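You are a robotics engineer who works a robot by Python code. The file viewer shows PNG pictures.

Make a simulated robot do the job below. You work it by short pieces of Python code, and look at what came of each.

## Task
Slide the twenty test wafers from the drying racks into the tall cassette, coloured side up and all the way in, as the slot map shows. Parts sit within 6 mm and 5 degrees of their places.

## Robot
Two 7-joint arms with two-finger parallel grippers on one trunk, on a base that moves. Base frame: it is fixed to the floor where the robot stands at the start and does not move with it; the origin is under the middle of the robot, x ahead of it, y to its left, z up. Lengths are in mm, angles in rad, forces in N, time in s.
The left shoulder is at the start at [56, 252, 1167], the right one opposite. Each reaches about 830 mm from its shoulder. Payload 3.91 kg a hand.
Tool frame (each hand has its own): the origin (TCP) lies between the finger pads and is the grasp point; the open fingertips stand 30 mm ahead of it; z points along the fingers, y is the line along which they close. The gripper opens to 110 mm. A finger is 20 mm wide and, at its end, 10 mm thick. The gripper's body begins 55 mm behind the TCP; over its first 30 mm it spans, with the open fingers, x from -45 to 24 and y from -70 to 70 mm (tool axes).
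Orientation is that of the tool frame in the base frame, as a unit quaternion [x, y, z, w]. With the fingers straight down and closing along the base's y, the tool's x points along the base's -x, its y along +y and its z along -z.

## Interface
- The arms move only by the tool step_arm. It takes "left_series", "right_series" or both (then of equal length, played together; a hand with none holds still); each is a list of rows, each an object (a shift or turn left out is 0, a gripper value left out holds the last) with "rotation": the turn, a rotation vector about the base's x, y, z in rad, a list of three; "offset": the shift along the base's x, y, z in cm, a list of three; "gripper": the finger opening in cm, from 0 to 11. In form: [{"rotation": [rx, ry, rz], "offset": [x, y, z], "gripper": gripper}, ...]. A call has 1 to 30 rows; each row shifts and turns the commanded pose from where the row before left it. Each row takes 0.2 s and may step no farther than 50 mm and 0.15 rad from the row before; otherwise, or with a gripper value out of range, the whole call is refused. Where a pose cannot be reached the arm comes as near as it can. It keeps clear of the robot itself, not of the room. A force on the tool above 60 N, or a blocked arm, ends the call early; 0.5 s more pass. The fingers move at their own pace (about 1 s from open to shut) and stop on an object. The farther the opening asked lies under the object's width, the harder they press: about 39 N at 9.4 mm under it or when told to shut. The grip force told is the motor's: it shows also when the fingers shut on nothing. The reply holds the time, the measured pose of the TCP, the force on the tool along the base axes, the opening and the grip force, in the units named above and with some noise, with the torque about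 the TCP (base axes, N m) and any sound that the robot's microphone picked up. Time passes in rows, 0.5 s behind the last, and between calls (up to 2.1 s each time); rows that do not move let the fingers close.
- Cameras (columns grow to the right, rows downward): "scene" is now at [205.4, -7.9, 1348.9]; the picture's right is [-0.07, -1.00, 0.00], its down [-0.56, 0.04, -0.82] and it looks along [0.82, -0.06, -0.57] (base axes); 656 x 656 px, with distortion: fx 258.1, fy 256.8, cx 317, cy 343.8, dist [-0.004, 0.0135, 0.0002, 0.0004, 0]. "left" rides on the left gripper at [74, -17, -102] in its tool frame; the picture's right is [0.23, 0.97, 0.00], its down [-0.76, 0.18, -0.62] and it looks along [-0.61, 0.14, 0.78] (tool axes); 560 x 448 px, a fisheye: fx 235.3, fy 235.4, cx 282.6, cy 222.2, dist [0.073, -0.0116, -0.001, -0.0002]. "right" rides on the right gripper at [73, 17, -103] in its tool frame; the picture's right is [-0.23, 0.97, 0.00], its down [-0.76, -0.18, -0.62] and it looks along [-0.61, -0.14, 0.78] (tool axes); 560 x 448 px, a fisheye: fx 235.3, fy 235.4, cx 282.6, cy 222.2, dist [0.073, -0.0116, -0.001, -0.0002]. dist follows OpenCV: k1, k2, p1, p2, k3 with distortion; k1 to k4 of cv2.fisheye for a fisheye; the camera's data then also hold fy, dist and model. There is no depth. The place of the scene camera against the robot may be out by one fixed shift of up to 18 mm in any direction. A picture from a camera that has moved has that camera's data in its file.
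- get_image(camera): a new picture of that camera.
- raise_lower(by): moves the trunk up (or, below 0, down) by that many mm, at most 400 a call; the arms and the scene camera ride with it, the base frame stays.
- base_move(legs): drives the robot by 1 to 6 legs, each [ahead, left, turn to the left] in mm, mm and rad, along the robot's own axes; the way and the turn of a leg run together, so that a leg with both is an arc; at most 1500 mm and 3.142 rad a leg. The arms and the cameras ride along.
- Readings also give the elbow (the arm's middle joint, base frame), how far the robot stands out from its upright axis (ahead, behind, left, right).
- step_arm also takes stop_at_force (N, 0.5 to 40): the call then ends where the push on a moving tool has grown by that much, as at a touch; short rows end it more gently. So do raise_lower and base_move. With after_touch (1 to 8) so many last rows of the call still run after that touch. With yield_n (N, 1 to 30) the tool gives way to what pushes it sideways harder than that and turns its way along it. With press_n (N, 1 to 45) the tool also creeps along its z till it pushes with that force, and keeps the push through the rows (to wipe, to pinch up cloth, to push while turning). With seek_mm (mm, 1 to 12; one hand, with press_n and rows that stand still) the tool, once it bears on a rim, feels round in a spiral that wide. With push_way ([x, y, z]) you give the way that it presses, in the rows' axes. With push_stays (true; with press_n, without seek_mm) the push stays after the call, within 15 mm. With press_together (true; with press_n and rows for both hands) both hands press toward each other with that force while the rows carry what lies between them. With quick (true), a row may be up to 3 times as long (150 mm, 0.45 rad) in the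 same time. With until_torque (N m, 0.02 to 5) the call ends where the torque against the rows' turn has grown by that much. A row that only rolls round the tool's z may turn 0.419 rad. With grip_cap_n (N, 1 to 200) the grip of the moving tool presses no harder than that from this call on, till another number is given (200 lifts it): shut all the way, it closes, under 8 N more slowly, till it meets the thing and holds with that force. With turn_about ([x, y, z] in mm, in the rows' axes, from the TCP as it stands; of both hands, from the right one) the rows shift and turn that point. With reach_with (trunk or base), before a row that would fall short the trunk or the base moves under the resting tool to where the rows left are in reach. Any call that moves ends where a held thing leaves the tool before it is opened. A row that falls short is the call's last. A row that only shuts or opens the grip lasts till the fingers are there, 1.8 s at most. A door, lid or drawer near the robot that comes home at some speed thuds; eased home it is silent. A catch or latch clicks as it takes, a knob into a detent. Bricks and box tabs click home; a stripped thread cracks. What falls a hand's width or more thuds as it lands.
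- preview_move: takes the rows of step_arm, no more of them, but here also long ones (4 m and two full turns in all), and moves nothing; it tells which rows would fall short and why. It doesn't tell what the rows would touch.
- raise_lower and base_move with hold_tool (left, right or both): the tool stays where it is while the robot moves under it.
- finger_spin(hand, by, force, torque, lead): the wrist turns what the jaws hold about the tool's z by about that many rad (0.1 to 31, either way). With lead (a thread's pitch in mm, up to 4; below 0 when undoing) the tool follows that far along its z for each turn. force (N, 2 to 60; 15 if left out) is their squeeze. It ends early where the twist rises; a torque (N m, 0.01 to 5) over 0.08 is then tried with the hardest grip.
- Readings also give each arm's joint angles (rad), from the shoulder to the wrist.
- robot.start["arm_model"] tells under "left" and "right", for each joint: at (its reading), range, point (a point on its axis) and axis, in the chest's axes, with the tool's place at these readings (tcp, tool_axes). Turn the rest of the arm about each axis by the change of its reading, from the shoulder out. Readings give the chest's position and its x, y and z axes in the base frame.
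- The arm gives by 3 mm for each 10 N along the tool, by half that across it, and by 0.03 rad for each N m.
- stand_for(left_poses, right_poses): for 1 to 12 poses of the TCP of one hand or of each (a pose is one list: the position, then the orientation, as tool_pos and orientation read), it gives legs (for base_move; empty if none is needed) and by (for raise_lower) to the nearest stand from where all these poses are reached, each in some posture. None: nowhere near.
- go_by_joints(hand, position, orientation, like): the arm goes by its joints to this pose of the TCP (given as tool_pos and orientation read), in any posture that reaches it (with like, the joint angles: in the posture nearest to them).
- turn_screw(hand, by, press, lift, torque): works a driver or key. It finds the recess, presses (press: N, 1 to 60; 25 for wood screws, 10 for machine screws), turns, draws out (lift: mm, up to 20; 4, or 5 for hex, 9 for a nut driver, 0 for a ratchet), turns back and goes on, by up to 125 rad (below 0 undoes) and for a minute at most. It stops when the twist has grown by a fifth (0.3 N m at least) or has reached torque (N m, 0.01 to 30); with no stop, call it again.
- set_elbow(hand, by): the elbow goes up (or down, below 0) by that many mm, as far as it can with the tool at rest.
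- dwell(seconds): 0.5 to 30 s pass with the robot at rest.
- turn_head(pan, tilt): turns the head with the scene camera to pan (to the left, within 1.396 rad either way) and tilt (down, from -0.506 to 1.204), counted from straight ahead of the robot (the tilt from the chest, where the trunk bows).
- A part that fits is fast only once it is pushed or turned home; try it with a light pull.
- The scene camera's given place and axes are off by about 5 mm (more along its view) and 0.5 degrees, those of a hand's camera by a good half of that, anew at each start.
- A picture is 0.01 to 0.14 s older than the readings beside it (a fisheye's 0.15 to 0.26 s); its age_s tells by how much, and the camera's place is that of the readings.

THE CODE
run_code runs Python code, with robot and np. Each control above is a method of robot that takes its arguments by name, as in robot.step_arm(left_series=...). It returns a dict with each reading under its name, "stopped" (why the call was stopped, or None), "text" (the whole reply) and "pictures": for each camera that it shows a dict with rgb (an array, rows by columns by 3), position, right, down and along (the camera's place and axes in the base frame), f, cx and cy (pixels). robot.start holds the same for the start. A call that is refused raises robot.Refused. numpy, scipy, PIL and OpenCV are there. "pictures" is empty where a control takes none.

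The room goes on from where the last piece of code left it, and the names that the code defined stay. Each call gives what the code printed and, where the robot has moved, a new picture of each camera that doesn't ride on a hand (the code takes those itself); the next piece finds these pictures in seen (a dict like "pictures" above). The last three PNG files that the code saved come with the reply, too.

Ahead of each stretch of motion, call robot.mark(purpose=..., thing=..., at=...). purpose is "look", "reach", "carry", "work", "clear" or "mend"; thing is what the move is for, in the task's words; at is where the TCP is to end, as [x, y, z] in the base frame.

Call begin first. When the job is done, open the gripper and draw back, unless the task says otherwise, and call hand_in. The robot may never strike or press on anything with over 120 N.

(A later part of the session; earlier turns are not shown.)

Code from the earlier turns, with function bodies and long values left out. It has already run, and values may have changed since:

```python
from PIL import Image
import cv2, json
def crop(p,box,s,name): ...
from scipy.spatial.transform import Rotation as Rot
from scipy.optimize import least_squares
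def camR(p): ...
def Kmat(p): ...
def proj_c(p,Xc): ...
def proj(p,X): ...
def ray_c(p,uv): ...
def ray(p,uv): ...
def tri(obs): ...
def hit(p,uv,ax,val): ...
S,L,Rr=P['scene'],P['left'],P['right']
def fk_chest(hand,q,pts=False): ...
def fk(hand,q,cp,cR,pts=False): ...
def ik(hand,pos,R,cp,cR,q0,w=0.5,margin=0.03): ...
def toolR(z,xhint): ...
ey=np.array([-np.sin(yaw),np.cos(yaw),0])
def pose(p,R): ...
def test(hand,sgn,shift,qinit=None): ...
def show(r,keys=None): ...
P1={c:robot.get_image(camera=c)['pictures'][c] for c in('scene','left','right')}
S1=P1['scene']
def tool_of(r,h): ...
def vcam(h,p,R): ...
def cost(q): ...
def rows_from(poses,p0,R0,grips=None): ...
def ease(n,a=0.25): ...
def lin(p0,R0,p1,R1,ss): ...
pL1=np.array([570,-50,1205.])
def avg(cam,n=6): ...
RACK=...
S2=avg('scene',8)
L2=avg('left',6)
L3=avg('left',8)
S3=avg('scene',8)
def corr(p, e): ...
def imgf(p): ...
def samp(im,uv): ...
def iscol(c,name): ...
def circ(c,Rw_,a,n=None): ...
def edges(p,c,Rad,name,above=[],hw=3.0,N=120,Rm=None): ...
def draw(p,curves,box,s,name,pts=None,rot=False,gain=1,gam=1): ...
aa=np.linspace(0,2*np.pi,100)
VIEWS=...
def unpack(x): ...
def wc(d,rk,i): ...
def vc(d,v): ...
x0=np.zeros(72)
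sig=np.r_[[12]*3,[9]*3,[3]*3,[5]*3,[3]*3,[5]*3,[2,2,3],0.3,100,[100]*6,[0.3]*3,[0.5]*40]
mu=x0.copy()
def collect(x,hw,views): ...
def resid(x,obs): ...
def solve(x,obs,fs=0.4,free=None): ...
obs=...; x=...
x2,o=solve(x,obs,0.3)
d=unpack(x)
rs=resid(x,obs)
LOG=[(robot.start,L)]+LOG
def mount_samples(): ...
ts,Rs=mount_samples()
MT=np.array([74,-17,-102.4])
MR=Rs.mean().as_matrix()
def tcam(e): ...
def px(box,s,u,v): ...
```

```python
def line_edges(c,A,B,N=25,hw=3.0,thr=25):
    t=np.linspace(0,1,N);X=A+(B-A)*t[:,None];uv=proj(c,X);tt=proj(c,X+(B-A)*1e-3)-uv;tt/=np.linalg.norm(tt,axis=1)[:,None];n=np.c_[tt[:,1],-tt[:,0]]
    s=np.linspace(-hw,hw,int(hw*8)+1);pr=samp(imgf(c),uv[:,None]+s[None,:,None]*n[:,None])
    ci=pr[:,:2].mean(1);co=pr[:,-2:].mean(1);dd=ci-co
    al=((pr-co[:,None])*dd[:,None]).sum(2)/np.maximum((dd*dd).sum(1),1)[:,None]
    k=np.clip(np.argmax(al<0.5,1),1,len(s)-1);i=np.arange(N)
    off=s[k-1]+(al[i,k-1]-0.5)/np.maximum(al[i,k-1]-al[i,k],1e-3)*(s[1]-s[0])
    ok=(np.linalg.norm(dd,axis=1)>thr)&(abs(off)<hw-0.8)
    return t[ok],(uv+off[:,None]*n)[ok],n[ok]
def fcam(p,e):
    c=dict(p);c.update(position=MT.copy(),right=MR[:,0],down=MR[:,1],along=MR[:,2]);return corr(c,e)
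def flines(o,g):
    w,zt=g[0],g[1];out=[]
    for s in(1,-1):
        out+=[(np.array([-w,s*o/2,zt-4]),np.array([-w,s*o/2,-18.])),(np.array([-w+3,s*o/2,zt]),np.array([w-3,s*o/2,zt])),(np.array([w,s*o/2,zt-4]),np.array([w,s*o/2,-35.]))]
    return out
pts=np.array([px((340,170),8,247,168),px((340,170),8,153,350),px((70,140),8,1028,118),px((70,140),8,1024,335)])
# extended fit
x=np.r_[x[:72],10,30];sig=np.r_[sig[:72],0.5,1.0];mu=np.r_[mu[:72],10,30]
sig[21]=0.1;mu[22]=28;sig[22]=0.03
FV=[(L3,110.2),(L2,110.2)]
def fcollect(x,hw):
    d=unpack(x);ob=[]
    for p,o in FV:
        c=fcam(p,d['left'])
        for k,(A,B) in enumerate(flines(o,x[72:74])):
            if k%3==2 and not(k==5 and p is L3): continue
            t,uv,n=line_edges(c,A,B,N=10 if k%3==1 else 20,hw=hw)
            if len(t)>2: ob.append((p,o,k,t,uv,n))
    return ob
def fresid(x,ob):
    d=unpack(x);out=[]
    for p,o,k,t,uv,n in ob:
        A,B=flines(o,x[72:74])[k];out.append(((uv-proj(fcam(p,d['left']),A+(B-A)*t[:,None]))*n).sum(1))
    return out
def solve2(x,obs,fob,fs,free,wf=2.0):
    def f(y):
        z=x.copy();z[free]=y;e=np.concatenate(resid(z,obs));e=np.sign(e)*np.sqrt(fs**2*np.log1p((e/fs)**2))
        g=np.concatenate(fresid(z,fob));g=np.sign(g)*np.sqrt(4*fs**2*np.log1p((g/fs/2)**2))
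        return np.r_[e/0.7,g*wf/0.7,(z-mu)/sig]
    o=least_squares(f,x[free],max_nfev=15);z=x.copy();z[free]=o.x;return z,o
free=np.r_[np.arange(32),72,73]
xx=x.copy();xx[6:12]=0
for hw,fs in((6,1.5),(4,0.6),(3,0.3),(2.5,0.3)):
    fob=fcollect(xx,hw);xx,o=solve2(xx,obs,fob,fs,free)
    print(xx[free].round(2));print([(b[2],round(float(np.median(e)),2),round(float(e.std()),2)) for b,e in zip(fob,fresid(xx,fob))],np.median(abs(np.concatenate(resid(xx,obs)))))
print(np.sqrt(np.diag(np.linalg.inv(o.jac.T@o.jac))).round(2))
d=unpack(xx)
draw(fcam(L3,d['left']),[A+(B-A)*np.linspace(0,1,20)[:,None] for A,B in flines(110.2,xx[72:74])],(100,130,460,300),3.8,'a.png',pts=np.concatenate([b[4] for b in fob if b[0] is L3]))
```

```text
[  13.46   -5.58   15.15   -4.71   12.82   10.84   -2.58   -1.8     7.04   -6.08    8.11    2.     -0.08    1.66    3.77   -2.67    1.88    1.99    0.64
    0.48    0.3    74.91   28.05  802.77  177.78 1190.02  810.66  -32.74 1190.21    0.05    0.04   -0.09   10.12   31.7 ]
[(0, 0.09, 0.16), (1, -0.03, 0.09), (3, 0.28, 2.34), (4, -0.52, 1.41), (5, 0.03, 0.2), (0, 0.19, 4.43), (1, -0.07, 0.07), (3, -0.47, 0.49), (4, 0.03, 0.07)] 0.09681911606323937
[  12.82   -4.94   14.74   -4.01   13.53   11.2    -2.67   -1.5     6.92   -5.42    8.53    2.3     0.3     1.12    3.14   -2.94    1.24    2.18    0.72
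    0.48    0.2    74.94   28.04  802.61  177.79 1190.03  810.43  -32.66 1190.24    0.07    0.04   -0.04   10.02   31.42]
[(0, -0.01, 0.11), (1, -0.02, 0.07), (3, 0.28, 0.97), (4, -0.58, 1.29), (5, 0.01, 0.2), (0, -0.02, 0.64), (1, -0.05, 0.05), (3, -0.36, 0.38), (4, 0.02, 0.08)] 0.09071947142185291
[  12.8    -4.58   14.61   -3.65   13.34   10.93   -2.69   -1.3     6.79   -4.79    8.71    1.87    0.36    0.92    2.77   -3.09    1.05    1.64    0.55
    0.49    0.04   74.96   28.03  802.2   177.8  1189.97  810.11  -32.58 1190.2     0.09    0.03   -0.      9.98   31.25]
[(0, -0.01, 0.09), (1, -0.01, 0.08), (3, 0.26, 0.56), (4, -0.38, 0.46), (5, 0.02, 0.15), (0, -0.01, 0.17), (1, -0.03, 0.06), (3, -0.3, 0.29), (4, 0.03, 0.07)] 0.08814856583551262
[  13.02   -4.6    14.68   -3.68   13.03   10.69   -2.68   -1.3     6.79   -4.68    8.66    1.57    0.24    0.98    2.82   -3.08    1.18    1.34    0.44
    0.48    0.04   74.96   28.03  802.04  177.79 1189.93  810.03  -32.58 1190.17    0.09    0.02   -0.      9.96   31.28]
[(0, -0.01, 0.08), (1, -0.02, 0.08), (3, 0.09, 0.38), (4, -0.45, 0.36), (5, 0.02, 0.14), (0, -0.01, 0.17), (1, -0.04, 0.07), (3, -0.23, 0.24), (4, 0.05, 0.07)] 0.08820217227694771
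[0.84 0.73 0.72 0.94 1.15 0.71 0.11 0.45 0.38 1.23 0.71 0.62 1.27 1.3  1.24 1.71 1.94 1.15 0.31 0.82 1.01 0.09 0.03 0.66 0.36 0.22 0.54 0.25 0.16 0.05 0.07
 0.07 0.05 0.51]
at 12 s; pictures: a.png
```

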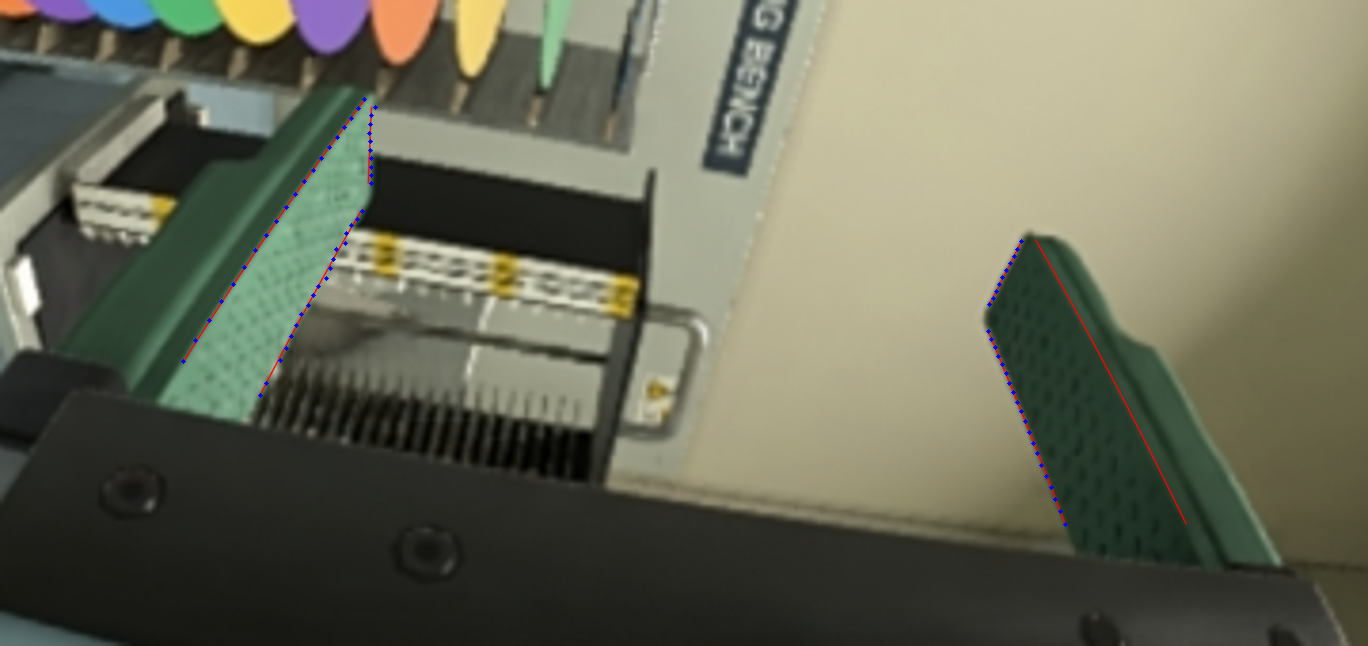

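```python
x=xx;d=unpack(x);VC=[vc(d,v) for v in VIEWS]
def ortho(c,O,U,V,ur,vr,s,grid=10,gam=1,gain=1,lab=True):
    # image right = U, image up = V
    us=np.arange(ur[0],ur[1],1/s);vs=np.arange(vr[1],vr[0],-1/s)
    a,b=np.meshgrid(us,vs);X=np.array(O,float)+a[...,None]*U+b[...,None]*V
    uv=proj(c,X.reshape(-1,3)).reshape(*a.shape,2).astype(np.float32)
    im=cv2.remap(imgf(c),uv[...,0],uv[...,1],cv2.INTER_CUBIC);im=np.clip(255*(np.clip(im*gain,0,255)/255)**gam,0,255).astype(np.uint8)
    if grid:
        for u in np.arange(np.ceil(ur[0]/grid)*grid,ur[1],grid):
            i=int(round((u-ur[0])*s));im[:8,i:i+1]=(255,0,0);im[-8:,i:i+1]=(255,0,0)
            if lab: cv2.putText(im,str(int(u)),(i-10,20),0,0.35,(255,0,0),1,cv2.LINE_AA)
            for v in np.arange(np.ceil(vr[0]/grid)*grid,vr[1],grid):
                j=int(round((vr[1]-v)*s));im[max(j-1,0):j+1,max(i-1,0):i+1]=(255,0,0)
        for v in np.arange(np.ceil(vr[0]/grid)*grid,vr[1],grid):
            j=int(round((vr[1]-v)*s));im[j:j+1,:8]=(255,0,0)
            if lab: cv2.putText(im,str(int(v)),(10,j+4),0,0.35,(255,0,0),1,cv2.LINE_AA)
    return im
X_,Y_,Z_=np.eye(3)
ims=[ortho(VC[k],(0,0,854),-Y_,X_,(-300,380),(690,830),2,20) for k in(0,2,4,7)]
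Image.fromarray(np.vstack(ims)).save('a.png')
ims=[ortho(VC[k],(775,-32.6,0),-ey,Z_,(-110,110),(840,1240),2.4,20) for k in(0,5)]
Image.fromarray(np.hstack(ims)).save('b.png')
```

```text
at 12 s; pictures: a.png, b.png
```

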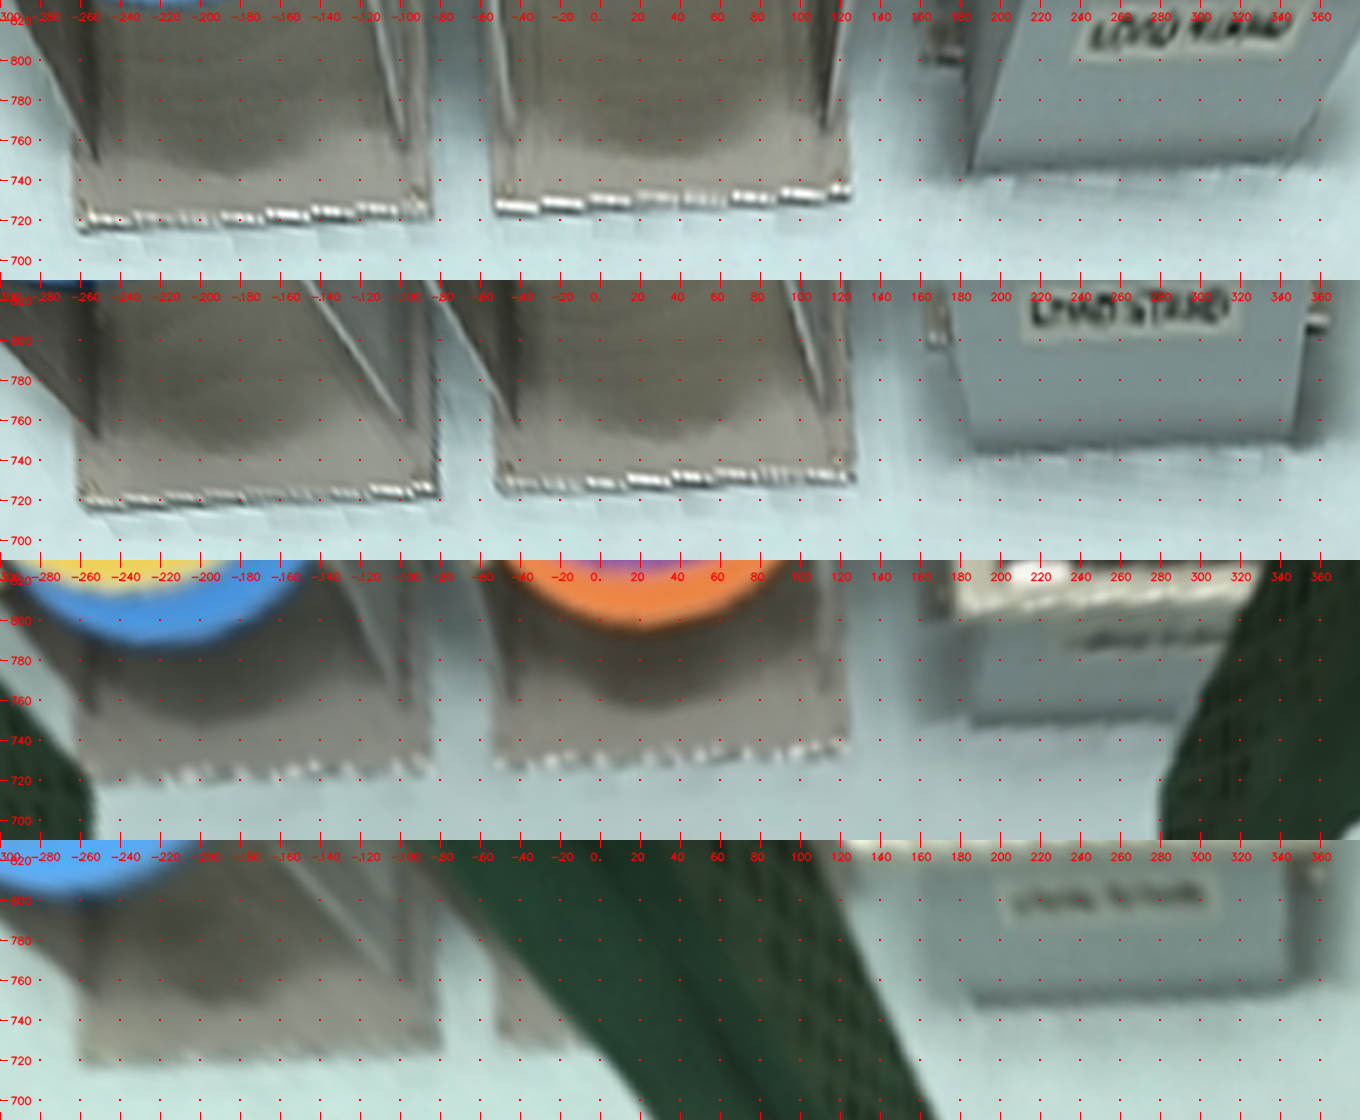

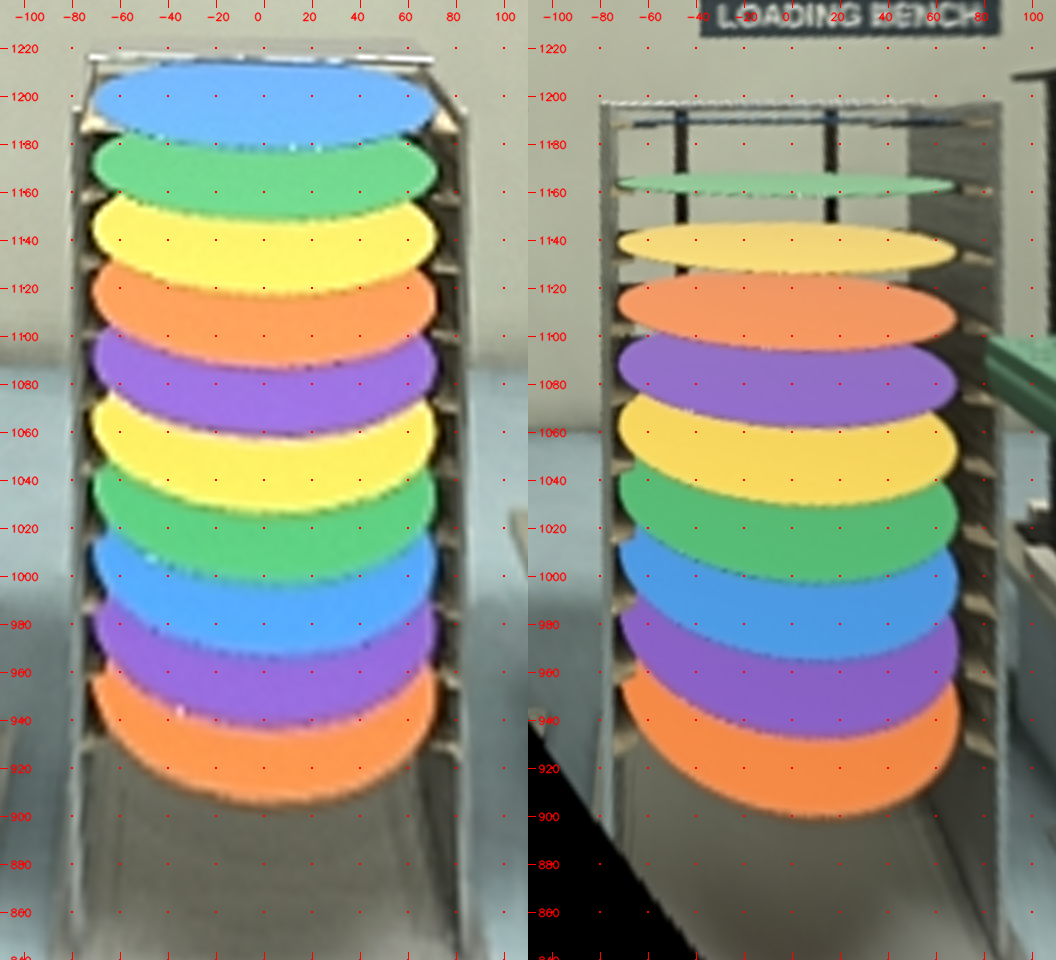

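```python
yaw=0.041
ex=np.array([np.cos(yaw),np.sin(yaw),0]);ey=np.array([-np.sin(yaw),np.cos(yaw),0]);Rw=toolR(ex,ey)
def yellow(c,uv,rad=5):
    im=imgf(c);u0,v0=np.round(uv).astype(int);sub=im[v0-rad:v0+rad+1,u0-rad:u0+rad+1]
    w=np.clip((sub[...,0]+sub[...,1])/2-sub[...,2]-45,0,None);yy,xx_=np.mgrid[-rad:rad+1,-rad:rad+1]
    return np.array([u0+(w*xx_).sum()/w.sum(),v0+(w*yy).sum()/w.sum()])
s0=[(367,246.5),(365.5,269),(363,289.5),(361,308),(359.5,325),(447.5,243.5),(441,265.5),(436,285.5),(430.5,304),(426,320.5)]
s1=[(245.5,249),(249,272),(252,293),(255,312),(258,330),(332,246),(331,269),(330.5,289),(330,308),(329.5,325.5)]
for a,b in zip(s0,s1):
    X,e=tri([(VC[0],yellow(VC[0],a,6)),(VC[1],yellow(VC[1],b,6))]);print(X,e)
for u in[(608,477),(537,465),(465,454)]: print(yellow(VC[5],np.array(u)/2.3,8))
for u,a,b in zip([(608,477),(537,465),(465,454)],s0,s1):
    print(tri([(VC[0],yellow(VC[0],a,6)),(VC[1],yellow(VC[1],b,6)),(VC[5],yellow(VC[5],np.array(u)/2.3,8))]))
crop(L3,(170,160,300,270),10,'a.png')
ims=[ortho(VC[k],(772,-263,0),-ey,Z_,(-110,110),(920,1240),3,20) for k in(0,2)]
Image.fromarray(np.hstack(ims)).save('b.png')
```

```text
[ 768.958 -176.352 1205.567] [array([-0.,  0.]), array([-0., -0.])]
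[ 767.096 -176.712 1158.48 ] [array([-0.,  0.]), array([-0., -0.])]
[ 766.505 -175.972 1111.051] [array([-0., -0.]), array([0., 0.])]
[ 768.806 -176.572 1062.563] [array([-0. , -0.1]), array([0. , 0.1])]
[ 768.031 -176.725 1014.987] [array([-0., -0.]), array([0., 0.])]
[ 774.481 -353.669 1205.962] [array([ 0., -0.]), array([0., 0.])]
[ 774.6   -353.561 1158.34 ] [array([ 0., -0.]), array([0., 0.])]
[ 773.757 -352.814 1110.993] [array([-0.,  0.]), array([-0., -0.])]
[ 775.039 -353.323 1063.017] [array([ 0., -0.]), array([0., 0.])]
[ 773.093 -352.76  1016.075] [array([-0., -0.]), array([0., 0.])]
[263.172 207.331]
[231.973 201.797]
[201.043 196.336]
(array([ 770.012, -176.14 , 1205.643]), [array([-0.2, -0.1]), array([-0. , -0.2]), array([-0.5,  0.3])])
(array([ 769.555, -176.502, 1158.004]), [array([-0.4, -0.1]), array([ 0.1, -0.2]), array([-0.5,  0.4])])
(array([ 768.367, -175.82 , 1110.63 ]), [array([-0.3, -0.1]), array([ 0.1, -0.2]), array([-0.5,  0.3])])
at 12 s; pictures: a.png, b.png
```

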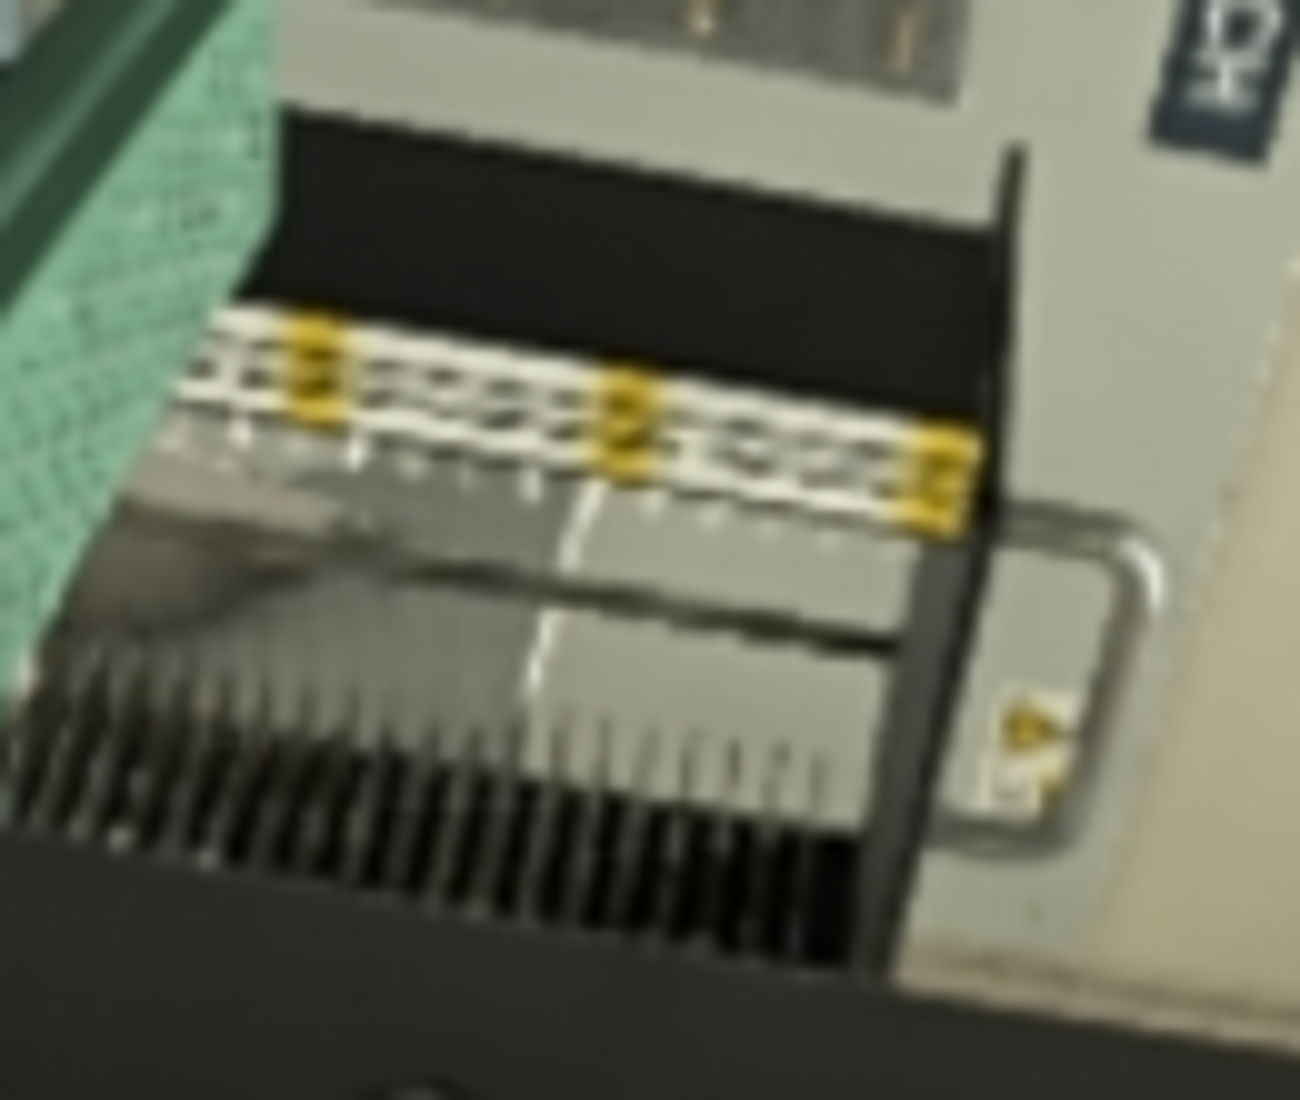

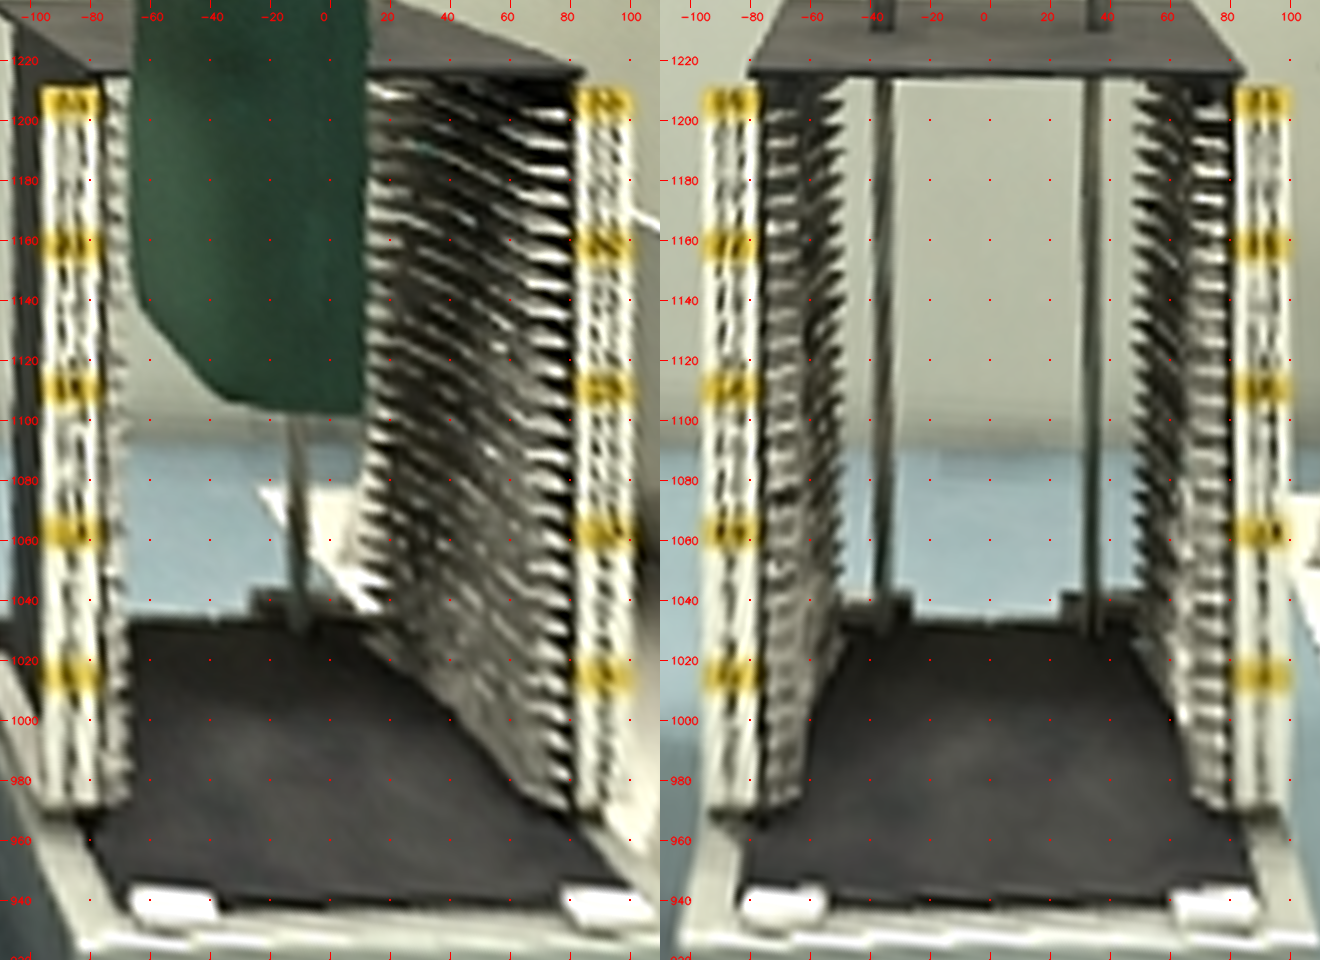

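```python
def opix(c,O,u,v): return proj(c,np.array(O)-ey*u+Z_*v)[0]
O=(772,-263,0)
def tri2(obs):
    A=[];b=[]
    for c,uv in obs:
        dd=ray(c,uv)[0];n=np.array([-dd[1],dd[0]]);n/=np.linalg.norm(n);A.append(n);b.append(n@c['position'][:2])
    return np.linalg.lstsq(np.array(A),np.array(b),rcond=None)[0]
rodR=tri2([(VC[0],opix(VC[0],O,-10.5,1070)),(VC[2],opix(VC[2],O,34.2,1070))]);print(rodR)
print(tri2([(VC[5],px((170,160),10,750,618)),(VC[2],opix(VC[2],O,34.2,1150))]))
print(hit(VC[2],[opix(VC[2],O,-35.5,1150)],0,rodR[0]-4))
print('floor plate front',tri([(VC[0],opix(VC[0],O,-51,939)),(VC[2],opix(VC[2],O,-68,939))]),tri([(VC[0],opix(VC[0],O,92,940)),(VC[2],opix(VC[2],O,75.5,940))]))
print('top plate FR',tri([(VC[0],opix(VC[0],O,85,1216)),(VC[2],opix(VC[2],O,85,1216))]))
print('stand FL',tri([(VC[0],opix(VC[0],O,-84,927)),(VC[2],opix(VC[2],O,-104,927))]))
ims=[ortho(VC[k],(771,-265,966),-ey,ex,(-130,130),(-90,170),2.5,20) for k in(0,2)]
Image.fromarray(np.hstack(ims)).save('b.png')
crop(L3,(200,25,310,180),8,'a.png')
```

```text
[ 891.532 -302.71 ]
[ 899.116 -303.066]
[[ 887.532 -218.292 1108.575]]
floor plate front (array([ 734.589, -199.853,  964.782]), [array([0. , 0.1]), array([-0. , -0.1])]) (array([ 741.332, -334.343,  964.813]), [array([0. , 0.1]), array([-0. , -0.1])])
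top plate FR (array([ 775.484, -347.929, 1216.   ]), [array([-0.,  0.]), array([0., 0.])])
stand FL (array([ 727.486, -167.322,  957.941]), [array([0. , 0.1]), array([-0. , -0.1])])
at 12 s; pictures: b.png, a.png
```

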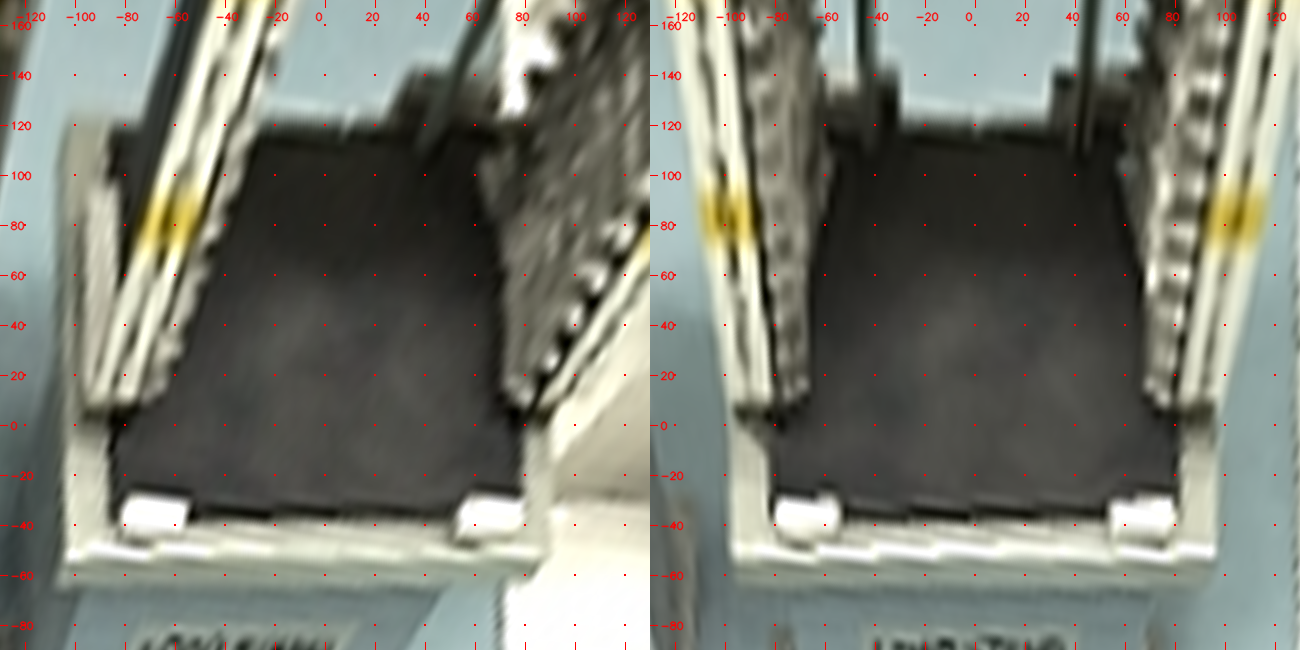

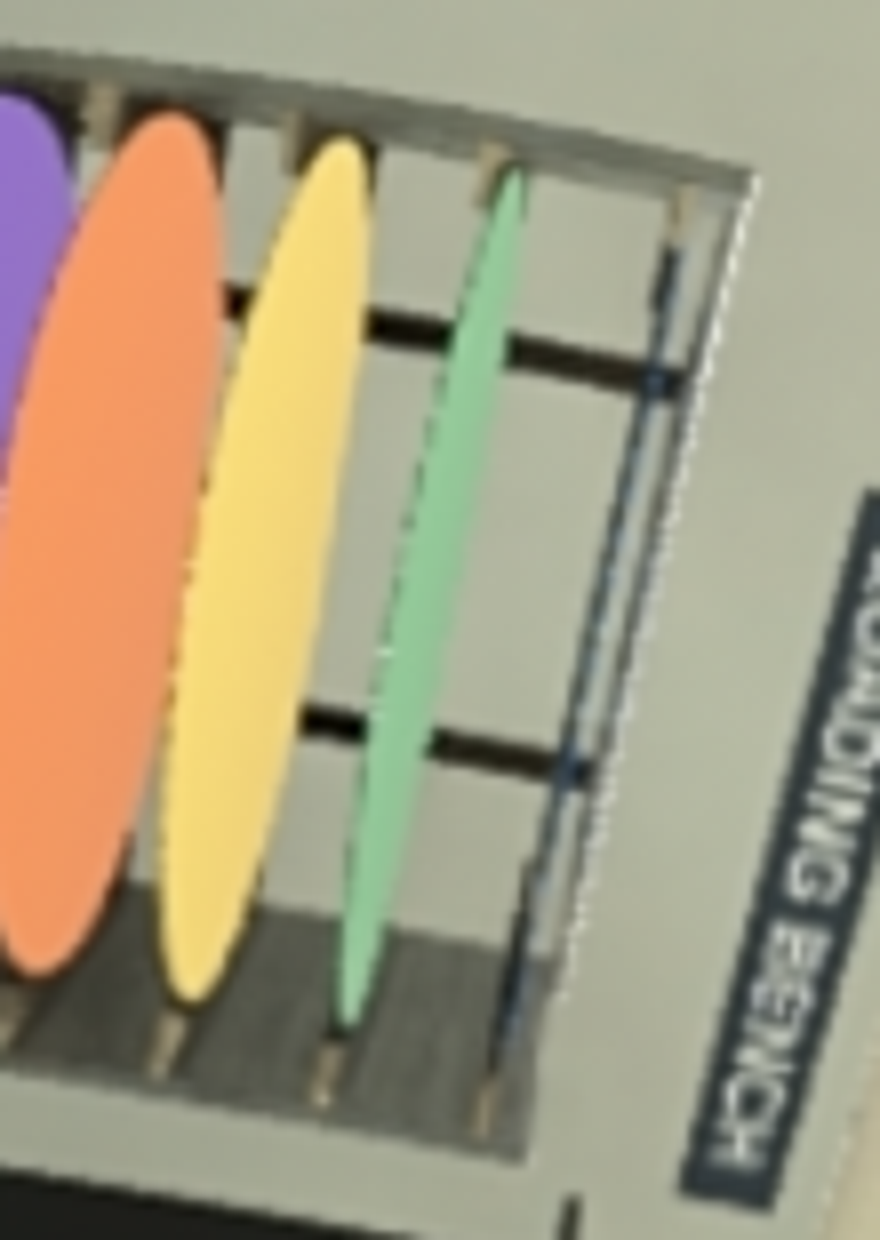

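```python
def tool_from(p):
    R=camR(p)@MR.T;return p['position']-R@MT,R
def now():
    p=robot.get_image(camera='left')['pictures']['left'];return tool_from(p)
def err(pt,Rt=None,cur=None):
    p,R=cur or now();Rt=Rw if Rt is None else Rt
    B=np.stack([ex,ey,Z_]);return B@(p-pt),B@Rot.from_matrix(R@Rt.T).as_rotvec()*1000
def bez(P_,n=400):
    P_=np.array(P_,float);t=np.linspace(0,1,n)[:,None,None];Q=np.repeat(P_[None],n,0)
    while Q.shape[1]>1: Q=Q[:,:-1]*(1-t)+Q[:,1:]*t
    return Q[:,0]
def timed(C,vmax=45,acc=14,v0=6,v1=4,vlim=None):
    # C dense polyline; speeds in mm per row
    s=np.r_[0,np.cumsum(np.linalg.norm(np.diff(C,axis=0),axis=1))];k=np.r_[True,np.diff(s)>1e-9];C=C[k];s=s[k]
    v=np.full(len(s),float(vmax))
    if vlim is not None: v=np.minimum(v,vlim(C))
    v[0]=min(v[0],v0);v[-1]=min(v[-1],v1);ds=np.diff(s)
    for i in range(1,len(s)): v[i]=min(v[i],np.sqrt(v[i-1]**2+2*acc*ds[i-1]))
    for i in range(len(s)-2,-1,-1): v[i]=min(v[i],np.sqrt(v[i+1]**2+2*acc*ds[i]))
    t=np.r_[0,np.cumsum(2*ds/(v[1:]+v[:-1]))];n=max(1,int(np.ceil(t[-1])));tt=np.arange(1,n+1)*t[-1]/n
    return np.stack([np.interp(tt,t,C[:,j]) for j in range(3)],1)
def play(pts,cur,R1=None,grips=None,rfrac=0.7,**kw):
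    p0,R0=cur;R1=Rw if R1 is None else R1;n=len(pts);rv=Rot.from_matrix(R1@R0.T).as_rotvec()
    poses=[(p,Rot.from_rotvec(rv*min(1,(i+1)/max(1,n*rfrac))).as_matrix()@R0) for i,p in enumerate(pts)]
    return robot.step_arm(left_series=rows_from(poses,p0,R0,grips),**kw)
def brief(r):
    print(r['clock'],'stop',r['stopped'],'pos',r['left_tool_pos'],'F',r['left_force'],'M',r['left_moment'],'w',r['left_gripper_width'],'gf',r['left_grip_force'],'q',r['left_joint angles'],'el',r['left_elbow'],'chest',r['chest position'],[ (k,v) for k,v in r.items() if 'sound' in k or 'heard' in k])
WC={k:np.array([*d[k][:2],1190.05]) for k in'AB'}
def wafer(rk,i): return WC[rk]-Z_*28*i
cur=now();print(err(pL1,cur=cur))
tgt=wafer('B',0)-ex*117-Z_*0.6
pts=timed(bez([cur[0],cur[0]+ex*30,tgt-ex*50,tgt]),vmax=30)
print(len(pts))
robot.mark(purpose='reach',thing='top blue wafer in the right drying rack',at=[float(v) for v in tgt])
r=play(pts,cur,grips=[12]*len(pts));brief(r)
L4=avg('left',8);LOG.append((r,L4));print(err(tgt,cur=tool_from(L4)))
c=corr(L4,d['left'])
draw(c,[circ(wafer('B',i),75,aa) for i in range(10)],(0,0,560,300),2.5,'a.png')
crop(L4,(230,0,390,260),5,'b.png')
```

```text
(array([-0.538, -0.329, -0.122]), array([ 0.021,  3.113, 11.228]))
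6
13.9 stop None pos [694.0, -38.8, 1188.7] F [0.6, -0.4, -0.5] M [-0.02, 0.0, -0.02] w 11.4 gf 0.1 q [2.011, 0.737, -1.543, 1.777, 0.047, -1.093, -0.045] el [325.0, 202.0, 1174.5] chest [37.2, -248.6, 1175.3] []
(array([ 0.539, -0.696, -1.839]), array([ 0.167, -0.231,  6.537]))
at 14 s; pictures: scene, a.png, b.png
```

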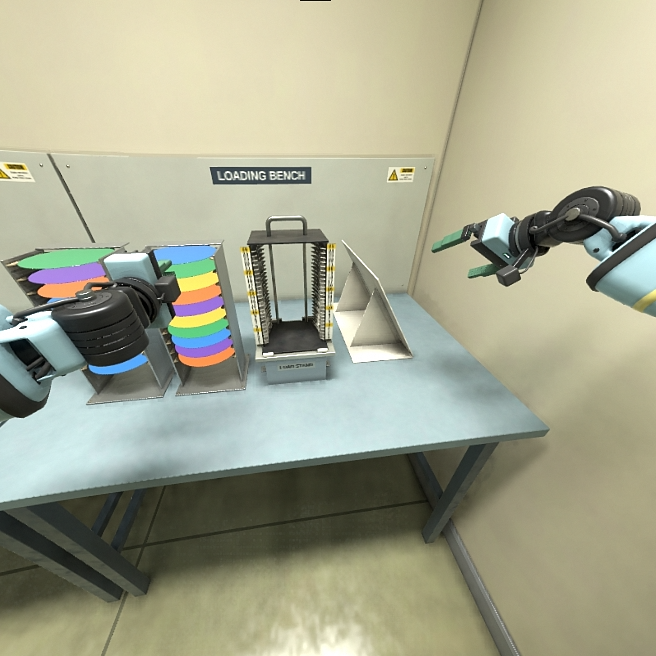

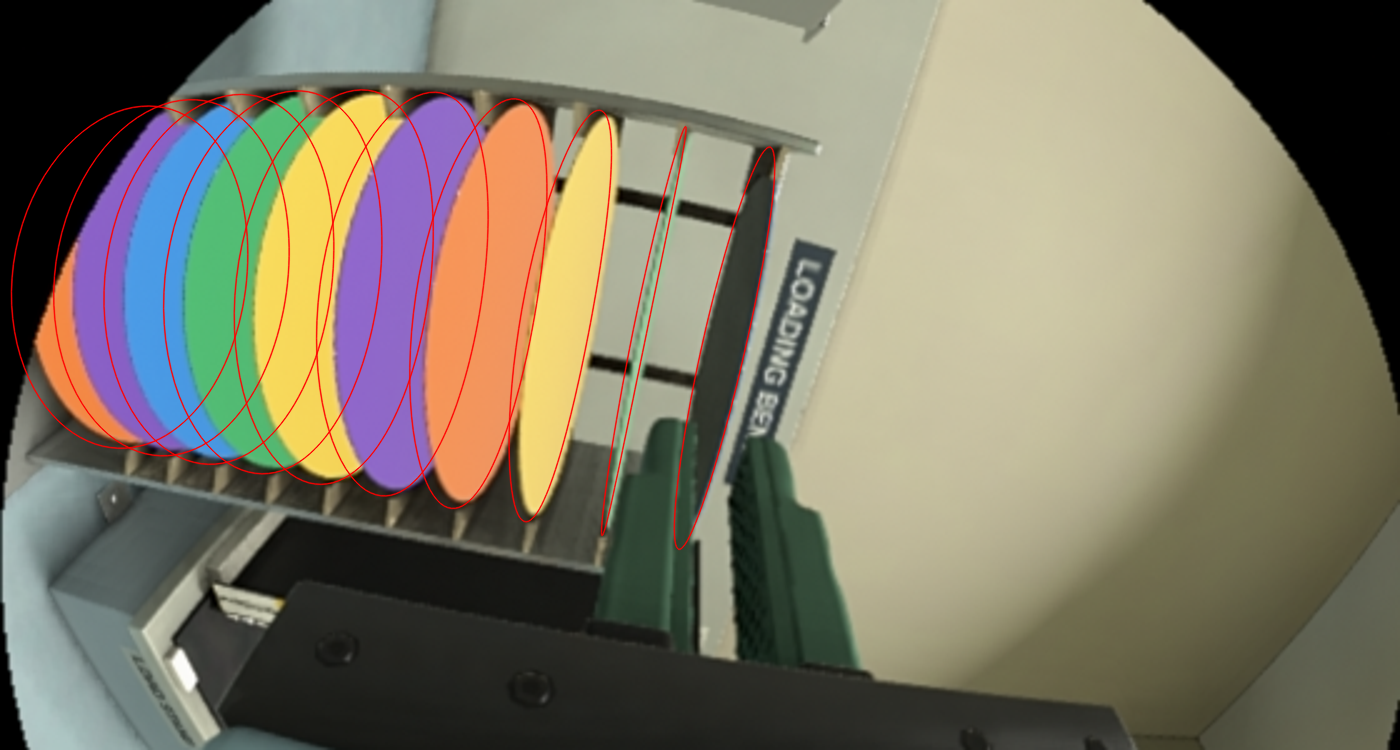

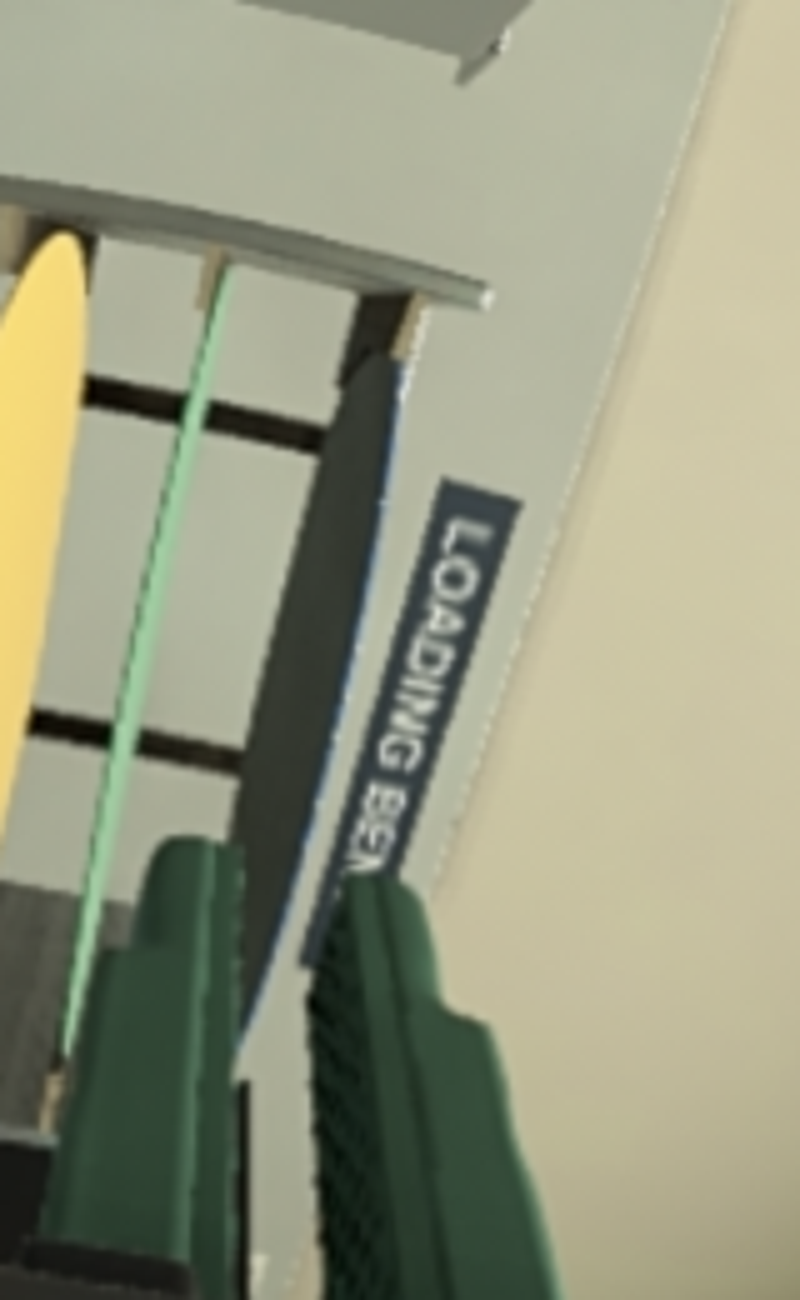

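```python
print(L4['age_s'],L4['position'],[np.abs(f.astype(float)-L4['frames'][-1]).mean().round(2) for f in L4['frames']])
L4b=avg('left',8);print(L4b['age_s'],L4b['position'],err(tgt,cur=tool_from(L4b)))
c=corr(L4b,d['left'])
draw(c,[circ(wafer('B',i),75,aa) for i in range(10)],(0,0,560,300),2.5,'a.png')
```

```text
0.234 [ 587.9   31.  1170.6] [np.float64(4.56), np.float64(8.93), np.float64(0.85), np.float64(14.09), np.float64(2.31), np.float64(9.73), np.float64(3.72), np.float64(0.0)]
0.234 [ 587.9   31.  1170.6] (array([ 0.539, -0.696, -1.839]), array([ 0.167, -0.231,  6.537]))
at 14 s; pictures: a.png
```

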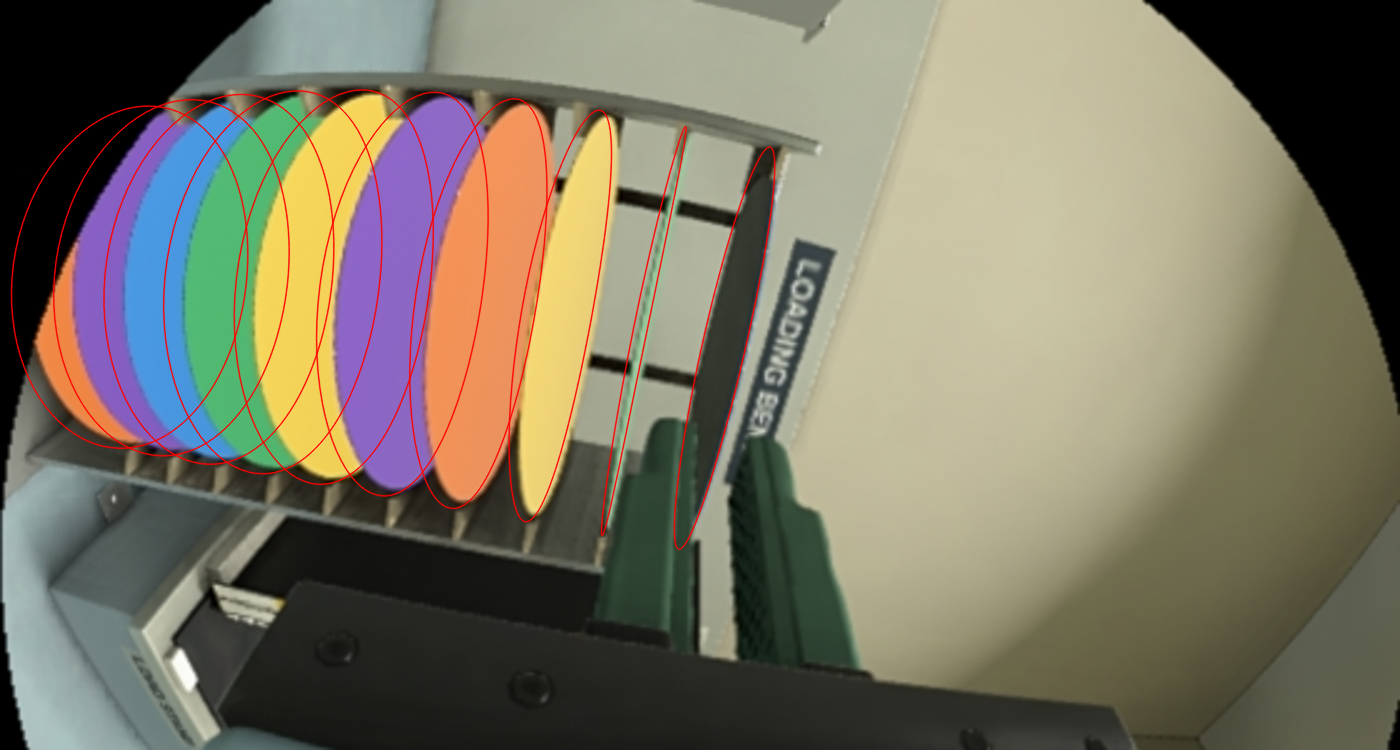

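```python
r=robot.dwell(seconds=0.5);brief(r)
L4=avg('left',6);LOG[-1]=(r,L4);print(err(tgt,cur=tool_from(L4)))
c=corr(L4,d['left'])
draw(c,[circ(wafer('B',i),75,aa) for i in range(10)],(0,0,560,300),2.5,'a.png')
ts,Rs=mount_samples();print(ts);print((Rs*Rot.from_matrix(MR).inv()).as_rotvec()*1000)
```

```text
14.4 stop None pos [693.6, -38.9, 1188.6] F [0.6, -0.2, 0.2] M [-0.01, 0.01, 0.02] w 11.4 gf 0.0 q [2.011, 0.737, -1.543, 1.778, 0.047, -1.094, -0.045] el [325.0, 202.0, 1174.5] chest [37.2, -248.6, 1175.3] []
(array([ 0.128, -0.697, -1.946]), array([ 0.282, -0.243,  6.389]))
[[  72.536  -18.055 -103.1  ]
 [  74.238  -17.002 -102.418]
 [  73.015  -16.084 -102.662]
 [  74.792  -18.068 -102.716]]
[[ 1.42   0.388  1.399]
 [-1.56  -1.6   -0.358]
 [ 0.14   1.212 -1.042]
 [ 0.78   0.374 -0.695]]
at 14 s; pictures: scene, a.png
```

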